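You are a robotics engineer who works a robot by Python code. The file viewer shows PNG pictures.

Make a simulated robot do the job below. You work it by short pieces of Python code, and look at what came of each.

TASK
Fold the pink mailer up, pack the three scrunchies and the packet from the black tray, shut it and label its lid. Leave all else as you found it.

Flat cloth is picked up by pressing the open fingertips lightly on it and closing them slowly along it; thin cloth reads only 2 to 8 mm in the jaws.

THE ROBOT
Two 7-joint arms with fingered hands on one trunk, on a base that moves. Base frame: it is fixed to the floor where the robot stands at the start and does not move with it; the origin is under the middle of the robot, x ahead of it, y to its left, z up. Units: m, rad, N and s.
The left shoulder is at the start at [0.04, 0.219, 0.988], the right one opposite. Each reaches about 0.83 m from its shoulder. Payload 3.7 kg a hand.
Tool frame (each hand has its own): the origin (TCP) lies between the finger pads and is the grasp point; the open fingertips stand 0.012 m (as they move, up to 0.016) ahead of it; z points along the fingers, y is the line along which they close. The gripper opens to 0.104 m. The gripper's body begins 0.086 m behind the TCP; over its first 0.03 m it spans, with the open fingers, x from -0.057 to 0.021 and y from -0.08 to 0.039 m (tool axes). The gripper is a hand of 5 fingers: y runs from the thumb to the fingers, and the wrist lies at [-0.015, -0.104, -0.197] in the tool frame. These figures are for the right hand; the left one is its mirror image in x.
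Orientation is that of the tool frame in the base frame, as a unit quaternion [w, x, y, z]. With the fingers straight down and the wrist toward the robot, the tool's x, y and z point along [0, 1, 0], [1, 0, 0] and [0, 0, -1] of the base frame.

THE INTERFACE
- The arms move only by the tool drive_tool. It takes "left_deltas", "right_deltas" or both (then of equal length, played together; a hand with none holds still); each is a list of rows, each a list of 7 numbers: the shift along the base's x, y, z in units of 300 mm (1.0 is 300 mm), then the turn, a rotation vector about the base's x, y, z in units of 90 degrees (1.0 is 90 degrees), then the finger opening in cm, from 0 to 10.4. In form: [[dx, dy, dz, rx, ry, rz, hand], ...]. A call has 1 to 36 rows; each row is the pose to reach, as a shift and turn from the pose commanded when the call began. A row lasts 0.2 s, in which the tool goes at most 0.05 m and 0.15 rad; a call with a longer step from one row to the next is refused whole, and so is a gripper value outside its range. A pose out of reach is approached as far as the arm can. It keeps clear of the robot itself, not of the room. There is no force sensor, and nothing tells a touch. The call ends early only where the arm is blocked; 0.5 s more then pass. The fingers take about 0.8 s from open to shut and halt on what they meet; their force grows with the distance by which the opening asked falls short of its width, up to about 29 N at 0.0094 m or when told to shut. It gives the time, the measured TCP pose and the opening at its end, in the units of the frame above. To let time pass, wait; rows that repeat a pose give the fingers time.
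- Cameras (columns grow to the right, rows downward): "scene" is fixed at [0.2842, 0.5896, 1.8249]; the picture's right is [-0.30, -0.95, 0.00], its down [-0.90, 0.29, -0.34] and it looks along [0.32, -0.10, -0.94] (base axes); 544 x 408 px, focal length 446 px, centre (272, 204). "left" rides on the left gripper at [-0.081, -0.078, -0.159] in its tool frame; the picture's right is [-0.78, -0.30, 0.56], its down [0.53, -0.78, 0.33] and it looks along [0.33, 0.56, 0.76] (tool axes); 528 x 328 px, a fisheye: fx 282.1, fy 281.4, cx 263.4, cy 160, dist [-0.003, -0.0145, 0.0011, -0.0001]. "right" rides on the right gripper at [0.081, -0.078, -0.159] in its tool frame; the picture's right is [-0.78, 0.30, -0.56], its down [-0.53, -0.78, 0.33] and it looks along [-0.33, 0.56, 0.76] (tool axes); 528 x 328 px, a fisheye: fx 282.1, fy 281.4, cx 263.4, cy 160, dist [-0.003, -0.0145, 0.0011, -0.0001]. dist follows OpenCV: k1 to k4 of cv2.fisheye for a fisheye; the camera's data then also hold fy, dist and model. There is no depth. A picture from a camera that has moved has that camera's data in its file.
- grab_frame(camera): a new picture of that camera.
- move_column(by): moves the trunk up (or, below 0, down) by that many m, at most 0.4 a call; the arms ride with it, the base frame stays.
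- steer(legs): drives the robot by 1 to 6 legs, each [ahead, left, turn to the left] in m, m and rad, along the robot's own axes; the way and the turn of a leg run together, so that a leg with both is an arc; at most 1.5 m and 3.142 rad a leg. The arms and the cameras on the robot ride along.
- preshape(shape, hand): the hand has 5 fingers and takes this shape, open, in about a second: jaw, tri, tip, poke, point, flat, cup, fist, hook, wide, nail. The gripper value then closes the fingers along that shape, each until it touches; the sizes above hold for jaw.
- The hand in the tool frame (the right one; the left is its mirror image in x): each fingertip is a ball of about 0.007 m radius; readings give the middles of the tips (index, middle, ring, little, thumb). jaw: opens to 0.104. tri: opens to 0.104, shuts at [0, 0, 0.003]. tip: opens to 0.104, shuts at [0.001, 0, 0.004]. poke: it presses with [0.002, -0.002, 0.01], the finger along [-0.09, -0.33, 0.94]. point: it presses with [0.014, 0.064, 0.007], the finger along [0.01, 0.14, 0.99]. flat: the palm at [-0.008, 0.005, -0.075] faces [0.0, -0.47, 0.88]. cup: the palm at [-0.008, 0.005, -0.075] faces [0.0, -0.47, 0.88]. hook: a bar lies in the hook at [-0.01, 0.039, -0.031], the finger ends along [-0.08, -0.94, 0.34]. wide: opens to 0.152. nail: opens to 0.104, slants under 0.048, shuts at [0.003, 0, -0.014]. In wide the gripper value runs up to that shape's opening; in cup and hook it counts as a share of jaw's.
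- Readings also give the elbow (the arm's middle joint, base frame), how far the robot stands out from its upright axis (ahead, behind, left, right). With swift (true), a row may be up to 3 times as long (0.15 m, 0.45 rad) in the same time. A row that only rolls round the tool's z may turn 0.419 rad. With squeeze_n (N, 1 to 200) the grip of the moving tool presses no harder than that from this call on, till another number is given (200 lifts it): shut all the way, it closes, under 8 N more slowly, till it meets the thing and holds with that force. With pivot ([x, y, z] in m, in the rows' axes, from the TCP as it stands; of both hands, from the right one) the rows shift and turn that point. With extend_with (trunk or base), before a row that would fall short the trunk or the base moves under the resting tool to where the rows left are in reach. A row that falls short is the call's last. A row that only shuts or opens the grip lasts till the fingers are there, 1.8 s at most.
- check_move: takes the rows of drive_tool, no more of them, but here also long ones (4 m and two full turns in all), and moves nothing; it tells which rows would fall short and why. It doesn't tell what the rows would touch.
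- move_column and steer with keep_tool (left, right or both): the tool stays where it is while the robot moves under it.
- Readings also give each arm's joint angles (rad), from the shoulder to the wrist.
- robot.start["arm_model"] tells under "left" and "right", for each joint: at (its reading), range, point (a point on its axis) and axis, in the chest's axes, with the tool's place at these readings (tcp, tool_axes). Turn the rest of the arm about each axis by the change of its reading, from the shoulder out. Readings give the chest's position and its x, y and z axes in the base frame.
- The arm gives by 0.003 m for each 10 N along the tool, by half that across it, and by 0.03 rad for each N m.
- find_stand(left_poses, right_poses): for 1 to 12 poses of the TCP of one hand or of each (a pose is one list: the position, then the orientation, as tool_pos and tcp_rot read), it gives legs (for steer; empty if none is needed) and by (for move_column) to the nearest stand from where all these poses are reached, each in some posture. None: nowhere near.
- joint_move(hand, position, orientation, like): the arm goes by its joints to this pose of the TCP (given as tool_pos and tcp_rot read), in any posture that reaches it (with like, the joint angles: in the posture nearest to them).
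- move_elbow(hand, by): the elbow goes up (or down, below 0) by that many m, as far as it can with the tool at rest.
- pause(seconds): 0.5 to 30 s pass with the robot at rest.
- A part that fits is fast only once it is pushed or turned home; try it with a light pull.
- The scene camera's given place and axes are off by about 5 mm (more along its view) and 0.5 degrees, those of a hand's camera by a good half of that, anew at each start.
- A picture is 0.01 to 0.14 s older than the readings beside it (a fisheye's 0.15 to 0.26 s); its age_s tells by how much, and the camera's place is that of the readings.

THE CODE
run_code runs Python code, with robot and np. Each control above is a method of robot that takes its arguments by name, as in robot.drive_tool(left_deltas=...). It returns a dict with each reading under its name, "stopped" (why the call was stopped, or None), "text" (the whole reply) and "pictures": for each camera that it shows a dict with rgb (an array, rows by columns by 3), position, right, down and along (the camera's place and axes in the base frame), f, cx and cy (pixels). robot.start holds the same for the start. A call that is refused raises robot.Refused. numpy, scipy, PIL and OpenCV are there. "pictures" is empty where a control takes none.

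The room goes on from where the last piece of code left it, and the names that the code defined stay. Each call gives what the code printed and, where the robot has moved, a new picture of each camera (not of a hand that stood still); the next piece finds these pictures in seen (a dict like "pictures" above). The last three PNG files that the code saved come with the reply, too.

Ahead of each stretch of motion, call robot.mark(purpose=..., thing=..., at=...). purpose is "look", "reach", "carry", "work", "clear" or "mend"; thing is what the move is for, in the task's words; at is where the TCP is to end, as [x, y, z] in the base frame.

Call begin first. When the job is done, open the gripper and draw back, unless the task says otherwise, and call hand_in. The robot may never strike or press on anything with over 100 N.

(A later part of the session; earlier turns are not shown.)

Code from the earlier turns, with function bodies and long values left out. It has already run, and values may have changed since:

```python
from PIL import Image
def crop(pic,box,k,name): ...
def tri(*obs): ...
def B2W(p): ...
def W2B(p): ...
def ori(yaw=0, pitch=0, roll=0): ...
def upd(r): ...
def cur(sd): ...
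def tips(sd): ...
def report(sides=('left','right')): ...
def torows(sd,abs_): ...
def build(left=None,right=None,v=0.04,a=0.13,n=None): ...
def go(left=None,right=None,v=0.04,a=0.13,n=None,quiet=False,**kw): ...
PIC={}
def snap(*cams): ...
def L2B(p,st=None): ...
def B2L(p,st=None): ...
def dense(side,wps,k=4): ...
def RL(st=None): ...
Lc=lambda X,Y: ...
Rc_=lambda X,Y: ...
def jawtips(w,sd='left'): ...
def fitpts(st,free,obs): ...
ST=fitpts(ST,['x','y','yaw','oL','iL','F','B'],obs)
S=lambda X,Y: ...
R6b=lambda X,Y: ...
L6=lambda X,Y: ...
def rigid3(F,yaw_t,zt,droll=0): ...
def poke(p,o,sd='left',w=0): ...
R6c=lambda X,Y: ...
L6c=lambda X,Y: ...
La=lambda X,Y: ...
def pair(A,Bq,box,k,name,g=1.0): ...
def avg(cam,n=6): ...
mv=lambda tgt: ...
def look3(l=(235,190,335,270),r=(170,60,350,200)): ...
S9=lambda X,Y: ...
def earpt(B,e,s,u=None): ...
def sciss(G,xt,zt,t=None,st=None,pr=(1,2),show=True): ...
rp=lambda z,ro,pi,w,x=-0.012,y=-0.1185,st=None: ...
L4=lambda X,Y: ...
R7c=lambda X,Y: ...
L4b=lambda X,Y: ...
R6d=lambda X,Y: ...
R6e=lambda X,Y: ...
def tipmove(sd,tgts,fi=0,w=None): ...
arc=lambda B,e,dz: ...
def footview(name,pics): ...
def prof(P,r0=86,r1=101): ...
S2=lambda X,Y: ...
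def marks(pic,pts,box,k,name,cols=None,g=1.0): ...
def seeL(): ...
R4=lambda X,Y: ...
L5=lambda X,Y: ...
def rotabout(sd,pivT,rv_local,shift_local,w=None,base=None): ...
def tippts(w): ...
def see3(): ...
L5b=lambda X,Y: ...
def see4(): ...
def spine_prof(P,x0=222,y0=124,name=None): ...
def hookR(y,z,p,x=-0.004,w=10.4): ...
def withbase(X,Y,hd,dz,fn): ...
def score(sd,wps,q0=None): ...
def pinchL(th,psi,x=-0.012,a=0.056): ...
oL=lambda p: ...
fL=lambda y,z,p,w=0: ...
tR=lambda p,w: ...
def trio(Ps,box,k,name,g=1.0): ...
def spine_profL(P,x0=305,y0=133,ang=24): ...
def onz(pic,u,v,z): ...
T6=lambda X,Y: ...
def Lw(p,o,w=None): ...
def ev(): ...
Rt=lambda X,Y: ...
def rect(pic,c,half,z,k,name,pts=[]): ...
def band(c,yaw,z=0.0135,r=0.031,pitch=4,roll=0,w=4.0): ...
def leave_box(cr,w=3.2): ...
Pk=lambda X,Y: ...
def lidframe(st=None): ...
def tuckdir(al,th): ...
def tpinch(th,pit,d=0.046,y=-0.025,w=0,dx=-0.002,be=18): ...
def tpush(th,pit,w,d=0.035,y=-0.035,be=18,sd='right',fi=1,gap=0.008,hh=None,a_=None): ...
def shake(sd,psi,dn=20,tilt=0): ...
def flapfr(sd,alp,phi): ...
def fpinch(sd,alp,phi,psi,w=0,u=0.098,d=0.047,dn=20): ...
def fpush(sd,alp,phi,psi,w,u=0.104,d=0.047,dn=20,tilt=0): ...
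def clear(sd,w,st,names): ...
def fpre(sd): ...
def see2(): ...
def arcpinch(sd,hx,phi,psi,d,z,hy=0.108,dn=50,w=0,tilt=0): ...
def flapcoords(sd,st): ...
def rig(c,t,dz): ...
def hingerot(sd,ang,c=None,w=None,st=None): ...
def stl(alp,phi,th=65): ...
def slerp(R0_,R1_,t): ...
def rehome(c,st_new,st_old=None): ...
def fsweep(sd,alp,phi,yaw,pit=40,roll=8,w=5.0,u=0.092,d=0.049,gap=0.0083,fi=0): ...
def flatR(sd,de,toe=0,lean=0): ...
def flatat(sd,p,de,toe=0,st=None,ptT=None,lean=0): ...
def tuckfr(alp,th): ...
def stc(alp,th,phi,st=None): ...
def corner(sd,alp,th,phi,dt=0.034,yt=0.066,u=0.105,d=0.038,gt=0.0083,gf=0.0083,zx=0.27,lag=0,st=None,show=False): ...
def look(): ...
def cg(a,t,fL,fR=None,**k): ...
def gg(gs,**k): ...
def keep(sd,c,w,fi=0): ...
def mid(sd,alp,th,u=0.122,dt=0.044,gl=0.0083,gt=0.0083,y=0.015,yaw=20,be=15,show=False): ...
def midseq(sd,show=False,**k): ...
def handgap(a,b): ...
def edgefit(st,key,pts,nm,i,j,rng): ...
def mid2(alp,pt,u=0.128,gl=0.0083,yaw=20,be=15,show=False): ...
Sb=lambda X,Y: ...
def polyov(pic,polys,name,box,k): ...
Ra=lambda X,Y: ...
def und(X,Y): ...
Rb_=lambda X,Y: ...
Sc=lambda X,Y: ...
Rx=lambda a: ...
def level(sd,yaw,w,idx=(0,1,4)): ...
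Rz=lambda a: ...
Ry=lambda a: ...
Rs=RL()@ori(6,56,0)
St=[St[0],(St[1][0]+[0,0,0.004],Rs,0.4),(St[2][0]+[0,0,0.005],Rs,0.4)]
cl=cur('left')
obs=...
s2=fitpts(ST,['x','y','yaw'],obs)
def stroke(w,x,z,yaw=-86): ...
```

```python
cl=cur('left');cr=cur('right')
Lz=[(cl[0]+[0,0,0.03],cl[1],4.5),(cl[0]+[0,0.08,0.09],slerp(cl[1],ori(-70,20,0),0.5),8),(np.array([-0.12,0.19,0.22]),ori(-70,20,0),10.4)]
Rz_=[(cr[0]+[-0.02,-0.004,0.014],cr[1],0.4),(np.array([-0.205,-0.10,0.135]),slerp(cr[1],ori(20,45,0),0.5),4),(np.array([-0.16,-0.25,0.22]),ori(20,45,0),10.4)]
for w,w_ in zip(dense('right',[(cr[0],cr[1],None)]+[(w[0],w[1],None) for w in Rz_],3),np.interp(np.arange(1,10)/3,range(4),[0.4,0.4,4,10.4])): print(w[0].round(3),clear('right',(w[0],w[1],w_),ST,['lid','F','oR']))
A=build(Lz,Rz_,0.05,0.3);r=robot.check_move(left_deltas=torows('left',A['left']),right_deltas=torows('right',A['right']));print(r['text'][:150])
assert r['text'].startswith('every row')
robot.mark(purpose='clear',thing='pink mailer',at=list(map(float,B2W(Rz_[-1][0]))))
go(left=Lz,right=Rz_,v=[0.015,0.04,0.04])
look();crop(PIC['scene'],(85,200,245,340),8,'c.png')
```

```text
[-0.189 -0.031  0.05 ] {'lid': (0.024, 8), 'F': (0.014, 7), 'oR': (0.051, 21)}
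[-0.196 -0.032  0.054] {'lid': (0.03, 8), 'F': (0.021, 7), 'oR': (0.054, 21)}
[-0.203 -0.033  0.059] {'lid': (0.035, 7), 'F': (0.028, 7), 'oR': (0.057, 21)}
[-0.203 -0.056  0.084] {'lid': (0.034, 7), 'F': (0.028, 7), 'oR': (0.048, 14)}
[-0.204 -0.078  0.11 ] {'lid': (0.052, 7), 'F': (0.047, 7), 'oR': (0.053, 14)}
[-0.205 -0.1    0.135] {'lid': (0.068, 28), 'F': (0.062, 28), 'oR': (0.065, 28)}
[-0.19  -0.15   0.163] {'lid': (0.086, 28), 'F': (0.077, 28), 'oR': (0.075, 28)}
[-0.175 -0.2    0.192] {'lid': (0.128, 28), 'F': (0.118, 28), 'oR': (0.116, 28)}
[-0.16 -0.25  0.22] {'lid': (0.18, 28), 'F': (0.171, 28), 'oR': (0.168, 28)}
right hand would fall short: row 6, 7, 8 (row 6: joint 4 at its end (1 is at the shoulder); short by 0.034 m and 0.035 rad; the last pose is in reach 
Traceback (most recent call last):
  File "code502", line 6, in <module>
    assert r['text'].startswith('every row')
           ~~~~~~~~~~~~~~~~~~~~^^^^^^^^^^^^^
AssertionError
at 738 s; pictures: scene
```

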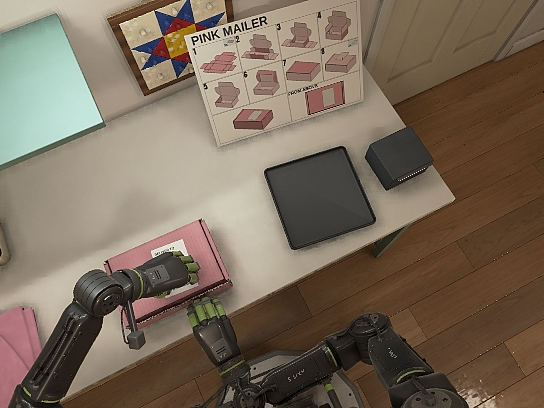

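```python
Rz_=[Rz_[0],(np.array([-0.195,-0.095,0.135]),slerp(cr[1],ori(25,40,0),0.5),4),(np.array([-0.095,-0.25,0.20]),ori(25,40,0),10.4)]
g_=[min(v[0] for v in clear('right',(w[0],w[1],w_),ST,['lid','F','oR']).values()) for w,w_ in zip(dense('right',[(cr[0],cr[1],None)]+[(w[0],w[1],None) for w in Rz_],3),np.interp(np.arange(1,10)/3,range(4),[0.4,0.4,4,10.4]))];print(g_)
A=build(Lz,Rz_,0.05,0.3);r=robot.check_move(left_deltas=torows('left',A['left']),right_deltas=torows('right',A['right']));print(r['text'][:150])
assert r['text'].startswith('every row') and min(g_)>0.01
robot.mark(purpose='clear',thing='pink mailer',at=list(map(float,B2W(Rz_[-1][0]))))
go(left=Lz,right=Rz_,v=[0.015,0.04,0.04])
look();crop(PIC['scene'],(85,200,245,340),8,'c.png')
```

```text
[0.014, 0.021, 0.028, 0.025, 0.044, 0.055, 0.057, 0.102, 0.159]
every row is in reach
left fingertips at the last pose, as now bent (base frame): [[0.482, 0.923, 0.985], [0.497, 0.93, 0.985], [0.512, 0.94, 0.989], 
>> left joints allow a turn about the tool's z of: [2.443, -0.873]
>> right joints allow a turn about the tool's z of: [1.396, -0.524]
t 740.6 stopped None
left p [-0.1187  0.1927  0.221 ] err [0.0013 0.0027 0.001 ] rot err [ 0.  -0.   0.1] w 0.0968 q [ 0.66  1.44 -0.47  1.77  2.28 -1.13 -0.96] elbow [-0.44  0.43  0.32]
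right p [-0.0982 -0.2517  0.1979] err [-0.0032 -0.0017 -0.0021] rot err [0.2 0.1 0.3] w 0.0966 q [ 1.09  1.1  -1.26  2.29  0.21 -0.66  1.18] elbow [-0.44 -0.6   0.27]
at 741 s; pictures: scene, right, left, a.png, b.png, c.png
```

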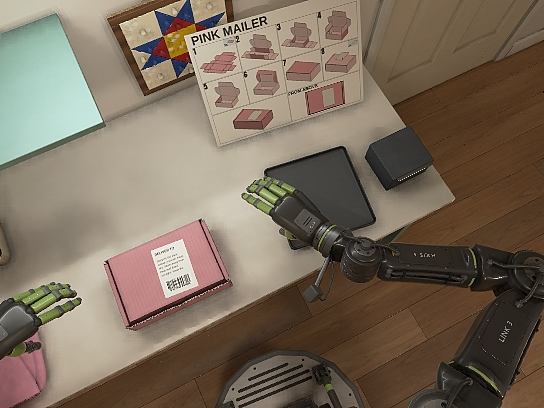

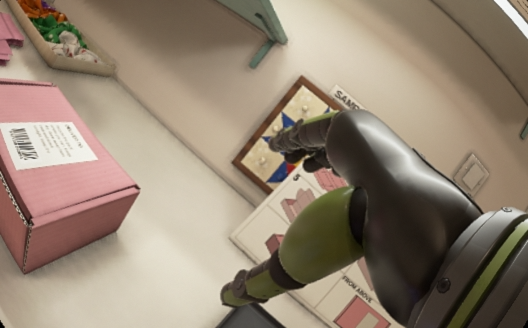

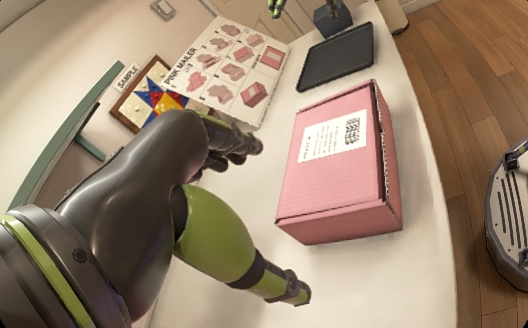

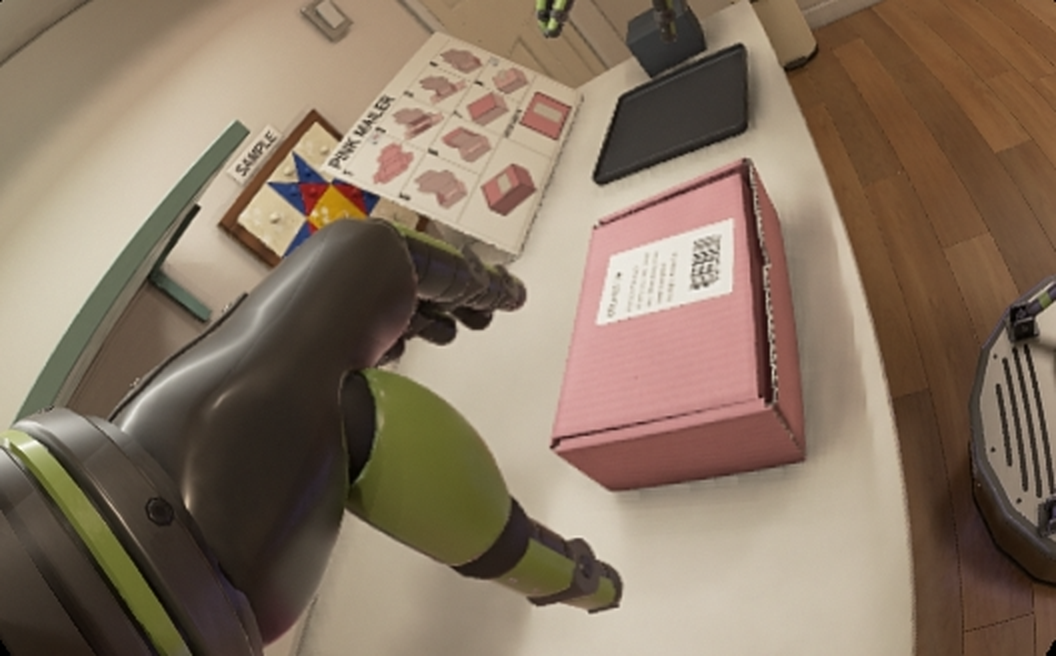

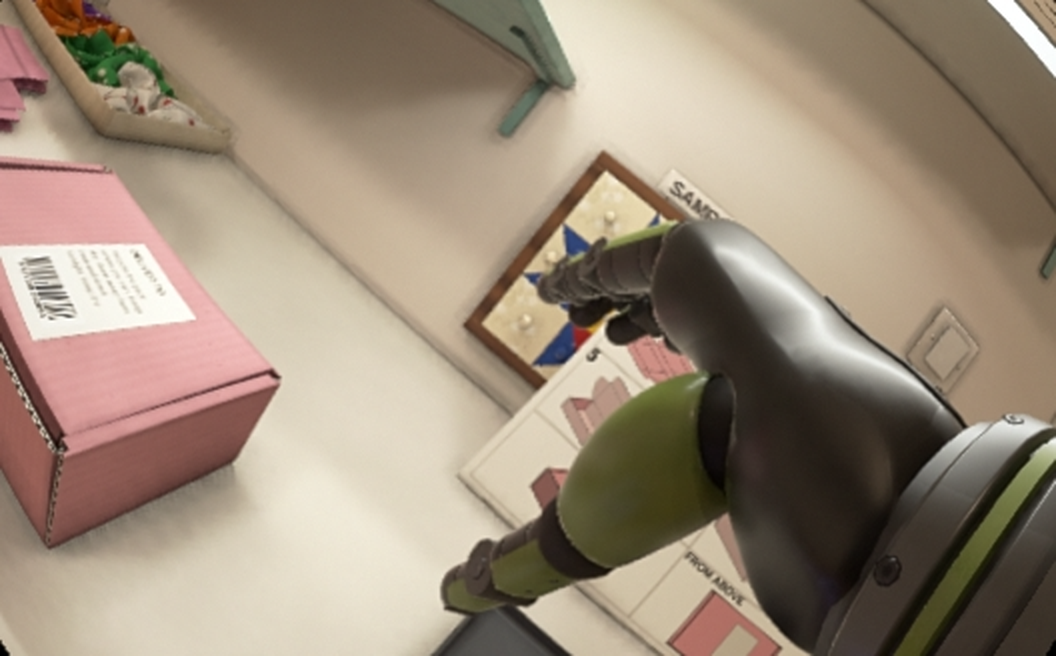

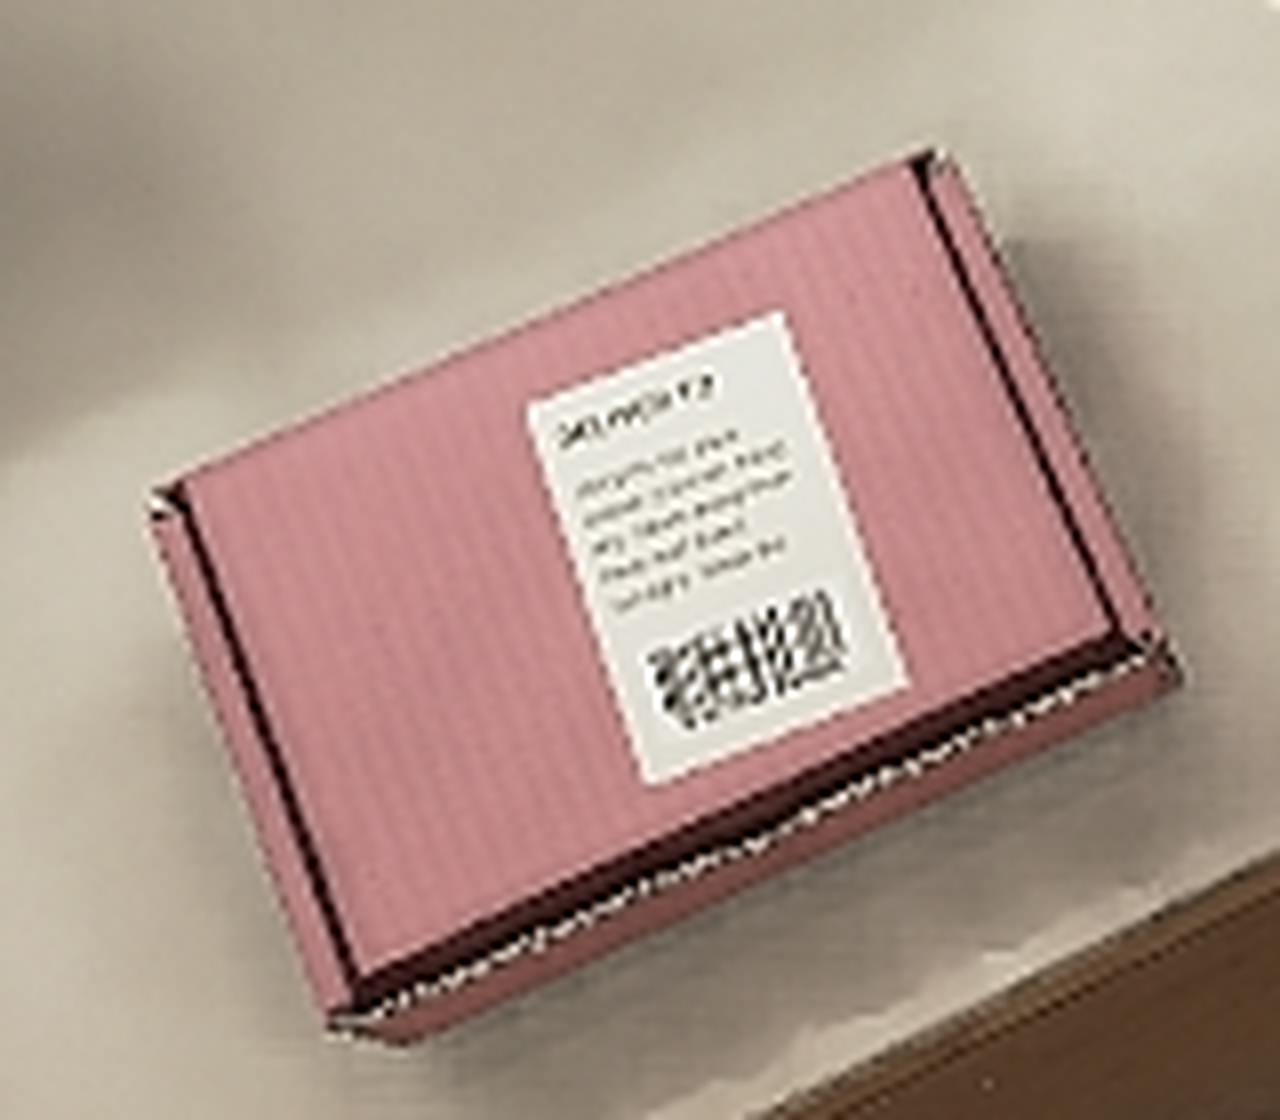

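```python
before=PIC['scene']['rgb'].astype(float)
r=robot.pause(seconds=2);upd(r);snap('scene','left','right')
print('change in box area',np.abs(PIC['scene']['rgb'].astype(float)-before)[210:335,95:240].mean().round(2))
Sc=lambda X,Y:(PIC['scene'],85+X/8,200+Y/8)
P={}
for nm,ob in (('FL',[Sc(526,404),Lc(596,325),Rc_(145,245)]),('FR',[Sc(779,310),Lc(611,255),Rc_(195,318)]),('NL',[Sc(646,787),Lc(731,292)]),('NR',[Sc(911,682),Lc(732,218),Rc_(33,340)]),('lFL',[Sc(362,982),Lc(759,397)]),('lFR',[Sc(1112,630),Lc(741,176)]),('hL',[Sc(184,484),Lc(555,438)]),('hR',[Sc(910,160),Lc(597,228)])):
    P[nm]=B2L(W2B(tri(*ob)[0]));print(nm,P[nm].round(4))
lab=np.mean([P[k] for k in ('FL','FR','NL','NR')],0);lid=np.mean([P[k] for k in ('lFL','lFR','hL','hR')],0)
ax=P['FL']+P['FR']-P['NL']-P['NR'];lx=P['hL']+P['hR']-P['lFL']-P['lFR']
print('label-lid centre',(lab-lid).round(4),'skew',np.degrees(np.arctan2(ax[1],ax[0])-np.arctan2(lx[1],lx[0])).round(1),'lid slope',np.degrees(np.arctan2(lx[2],lx[0])).round(1))
s0=robot.start['pictures']['scene']['rgb']
Image.fromarray(np.hstack([s0,PIC['scene']['rgb']])).resize((2176,816),Image.LANCZOS).save('c.png')
crop(PIC['left'],(260,60,420,260),6,'a.png');crop(PIC['right'],(0,60,160,290),5,'b.png')
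```

```text
change in box area 0.84
FL [0.0572 0.0153 0.0796]
FR [ 0.0522 -0.0597  0.0801]
NL [-0.0562  0.0224  0.0766]
NR [-0.0607 -0.0539  0.0754]
lFL [-0.0726  0.1099  0.0759]
lFR [-0.0695 -0.11    0.0705]
hL [0.0773 0.1105 0.0783]
hR [ 0.0782 -0.1108  0.0781]
label-lid centre [-0.0052 -0.0189  0.0022] skew -3.2 lid slope 1.9
at 746 s; pictures: scene, a.png, b.png
```

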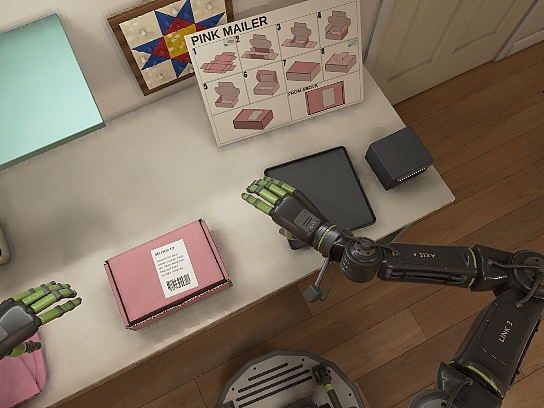

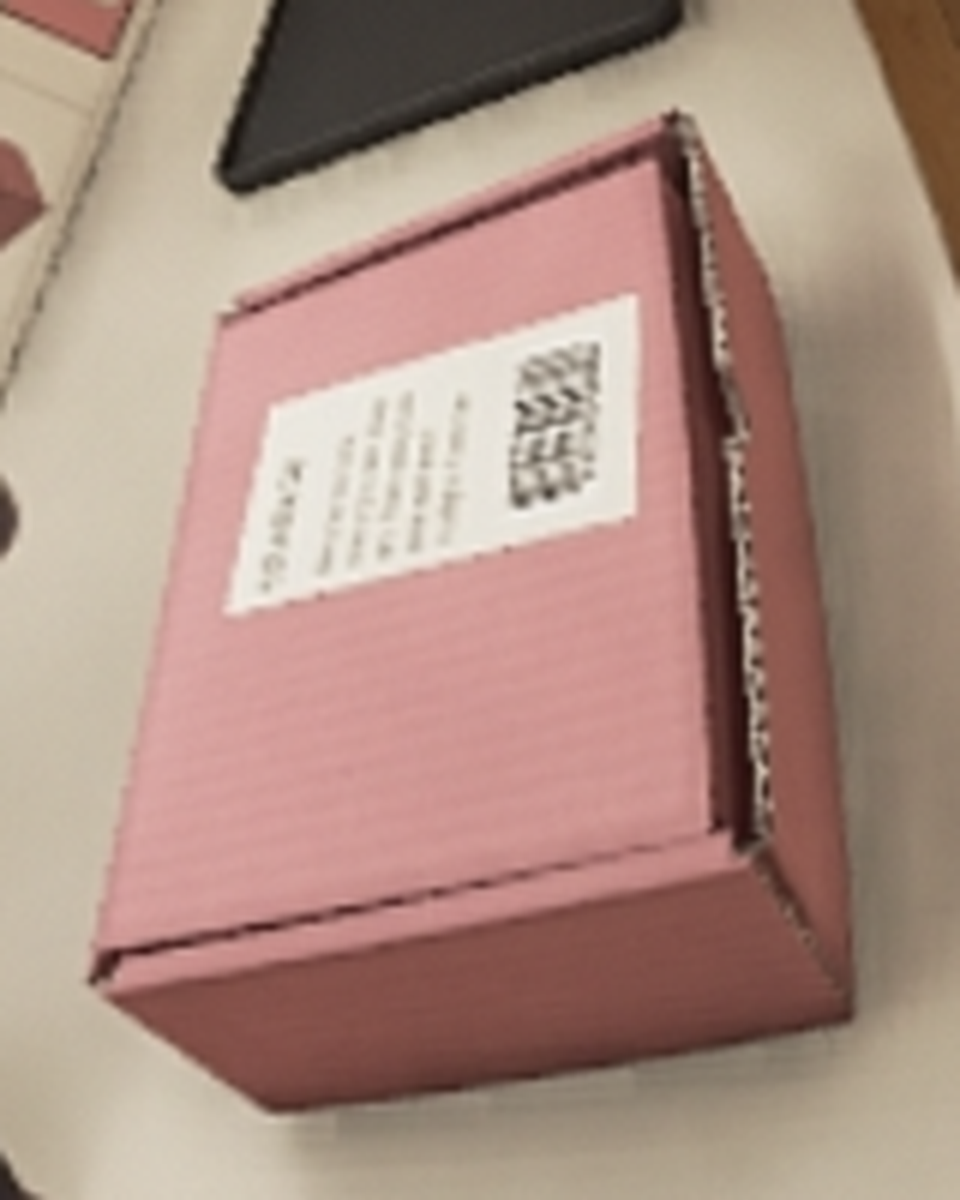

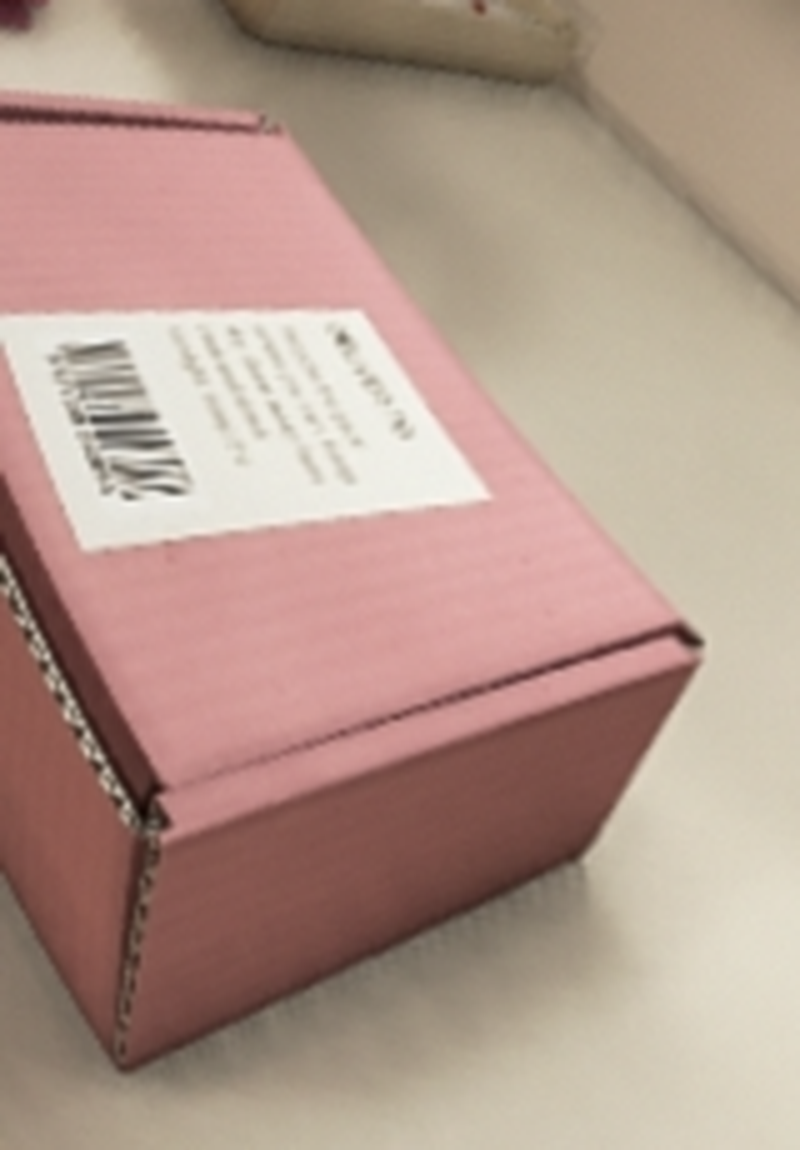

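```python
Image.fromarray(np.vstack([s0,PIC['scene']['rgb']])).resize((1088,1632),Image.LANCZOS).save('d.png')
```

```text
at 746 s; pictures: d.png
```

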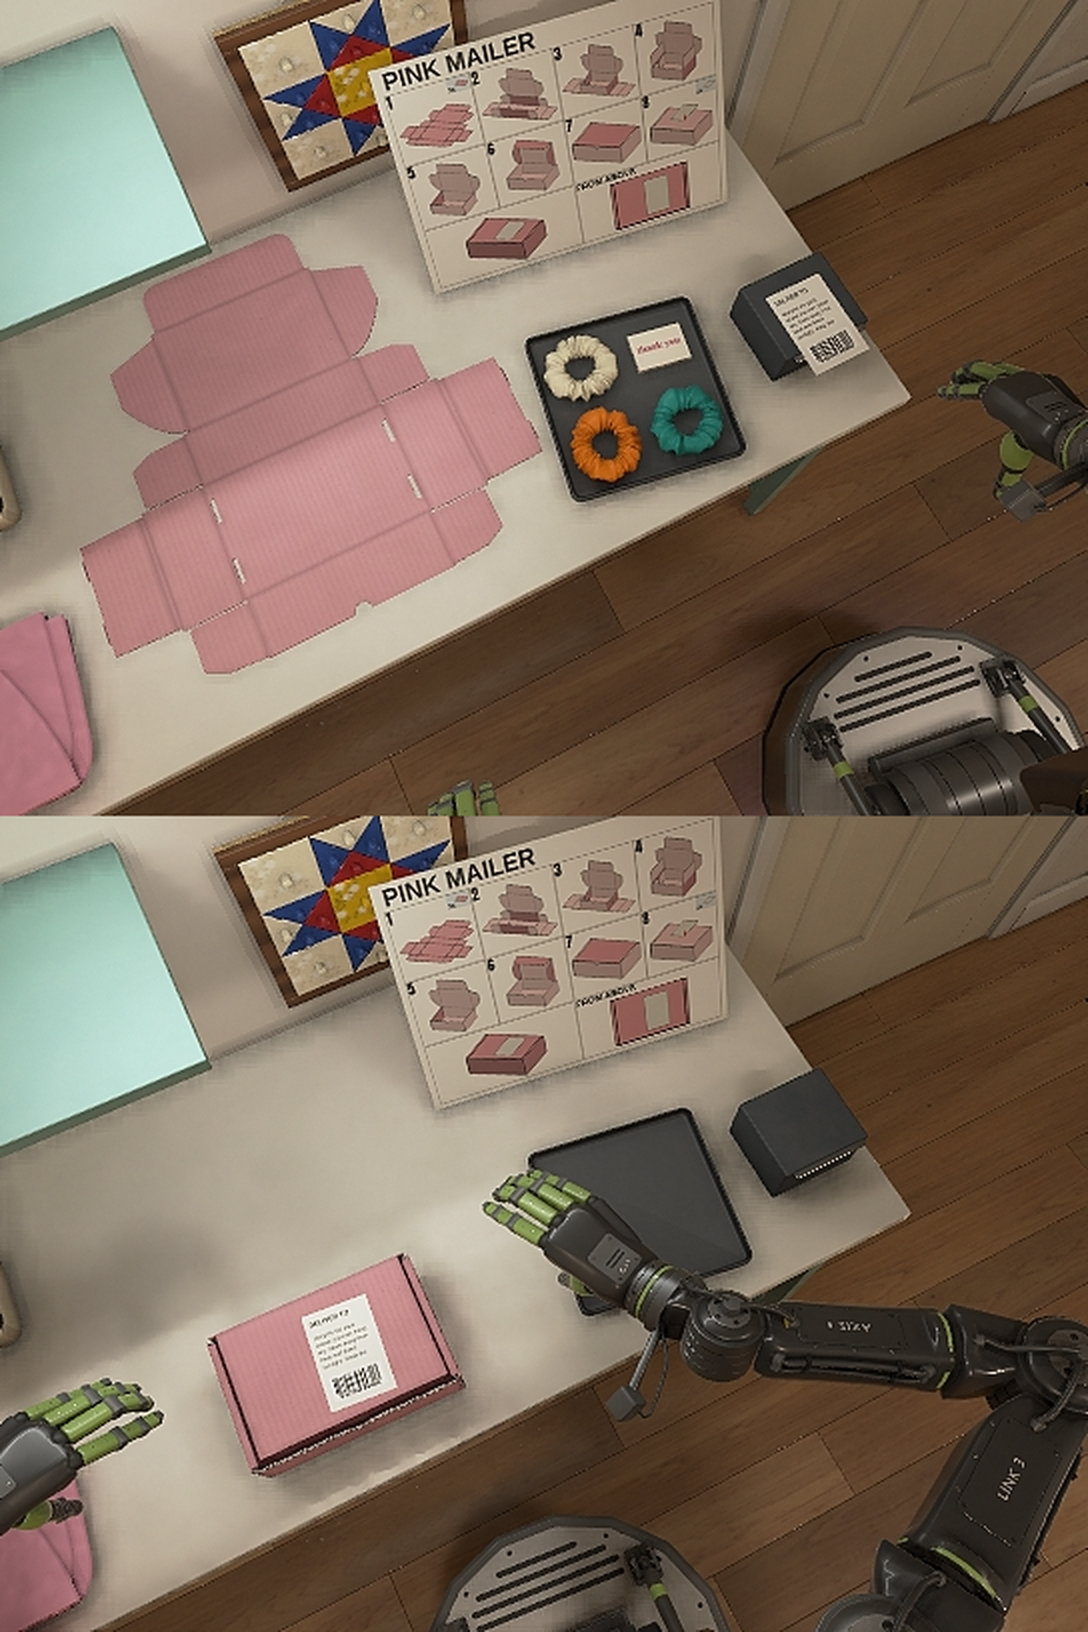

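Request:
hand_in()

```text
Handed in.
```

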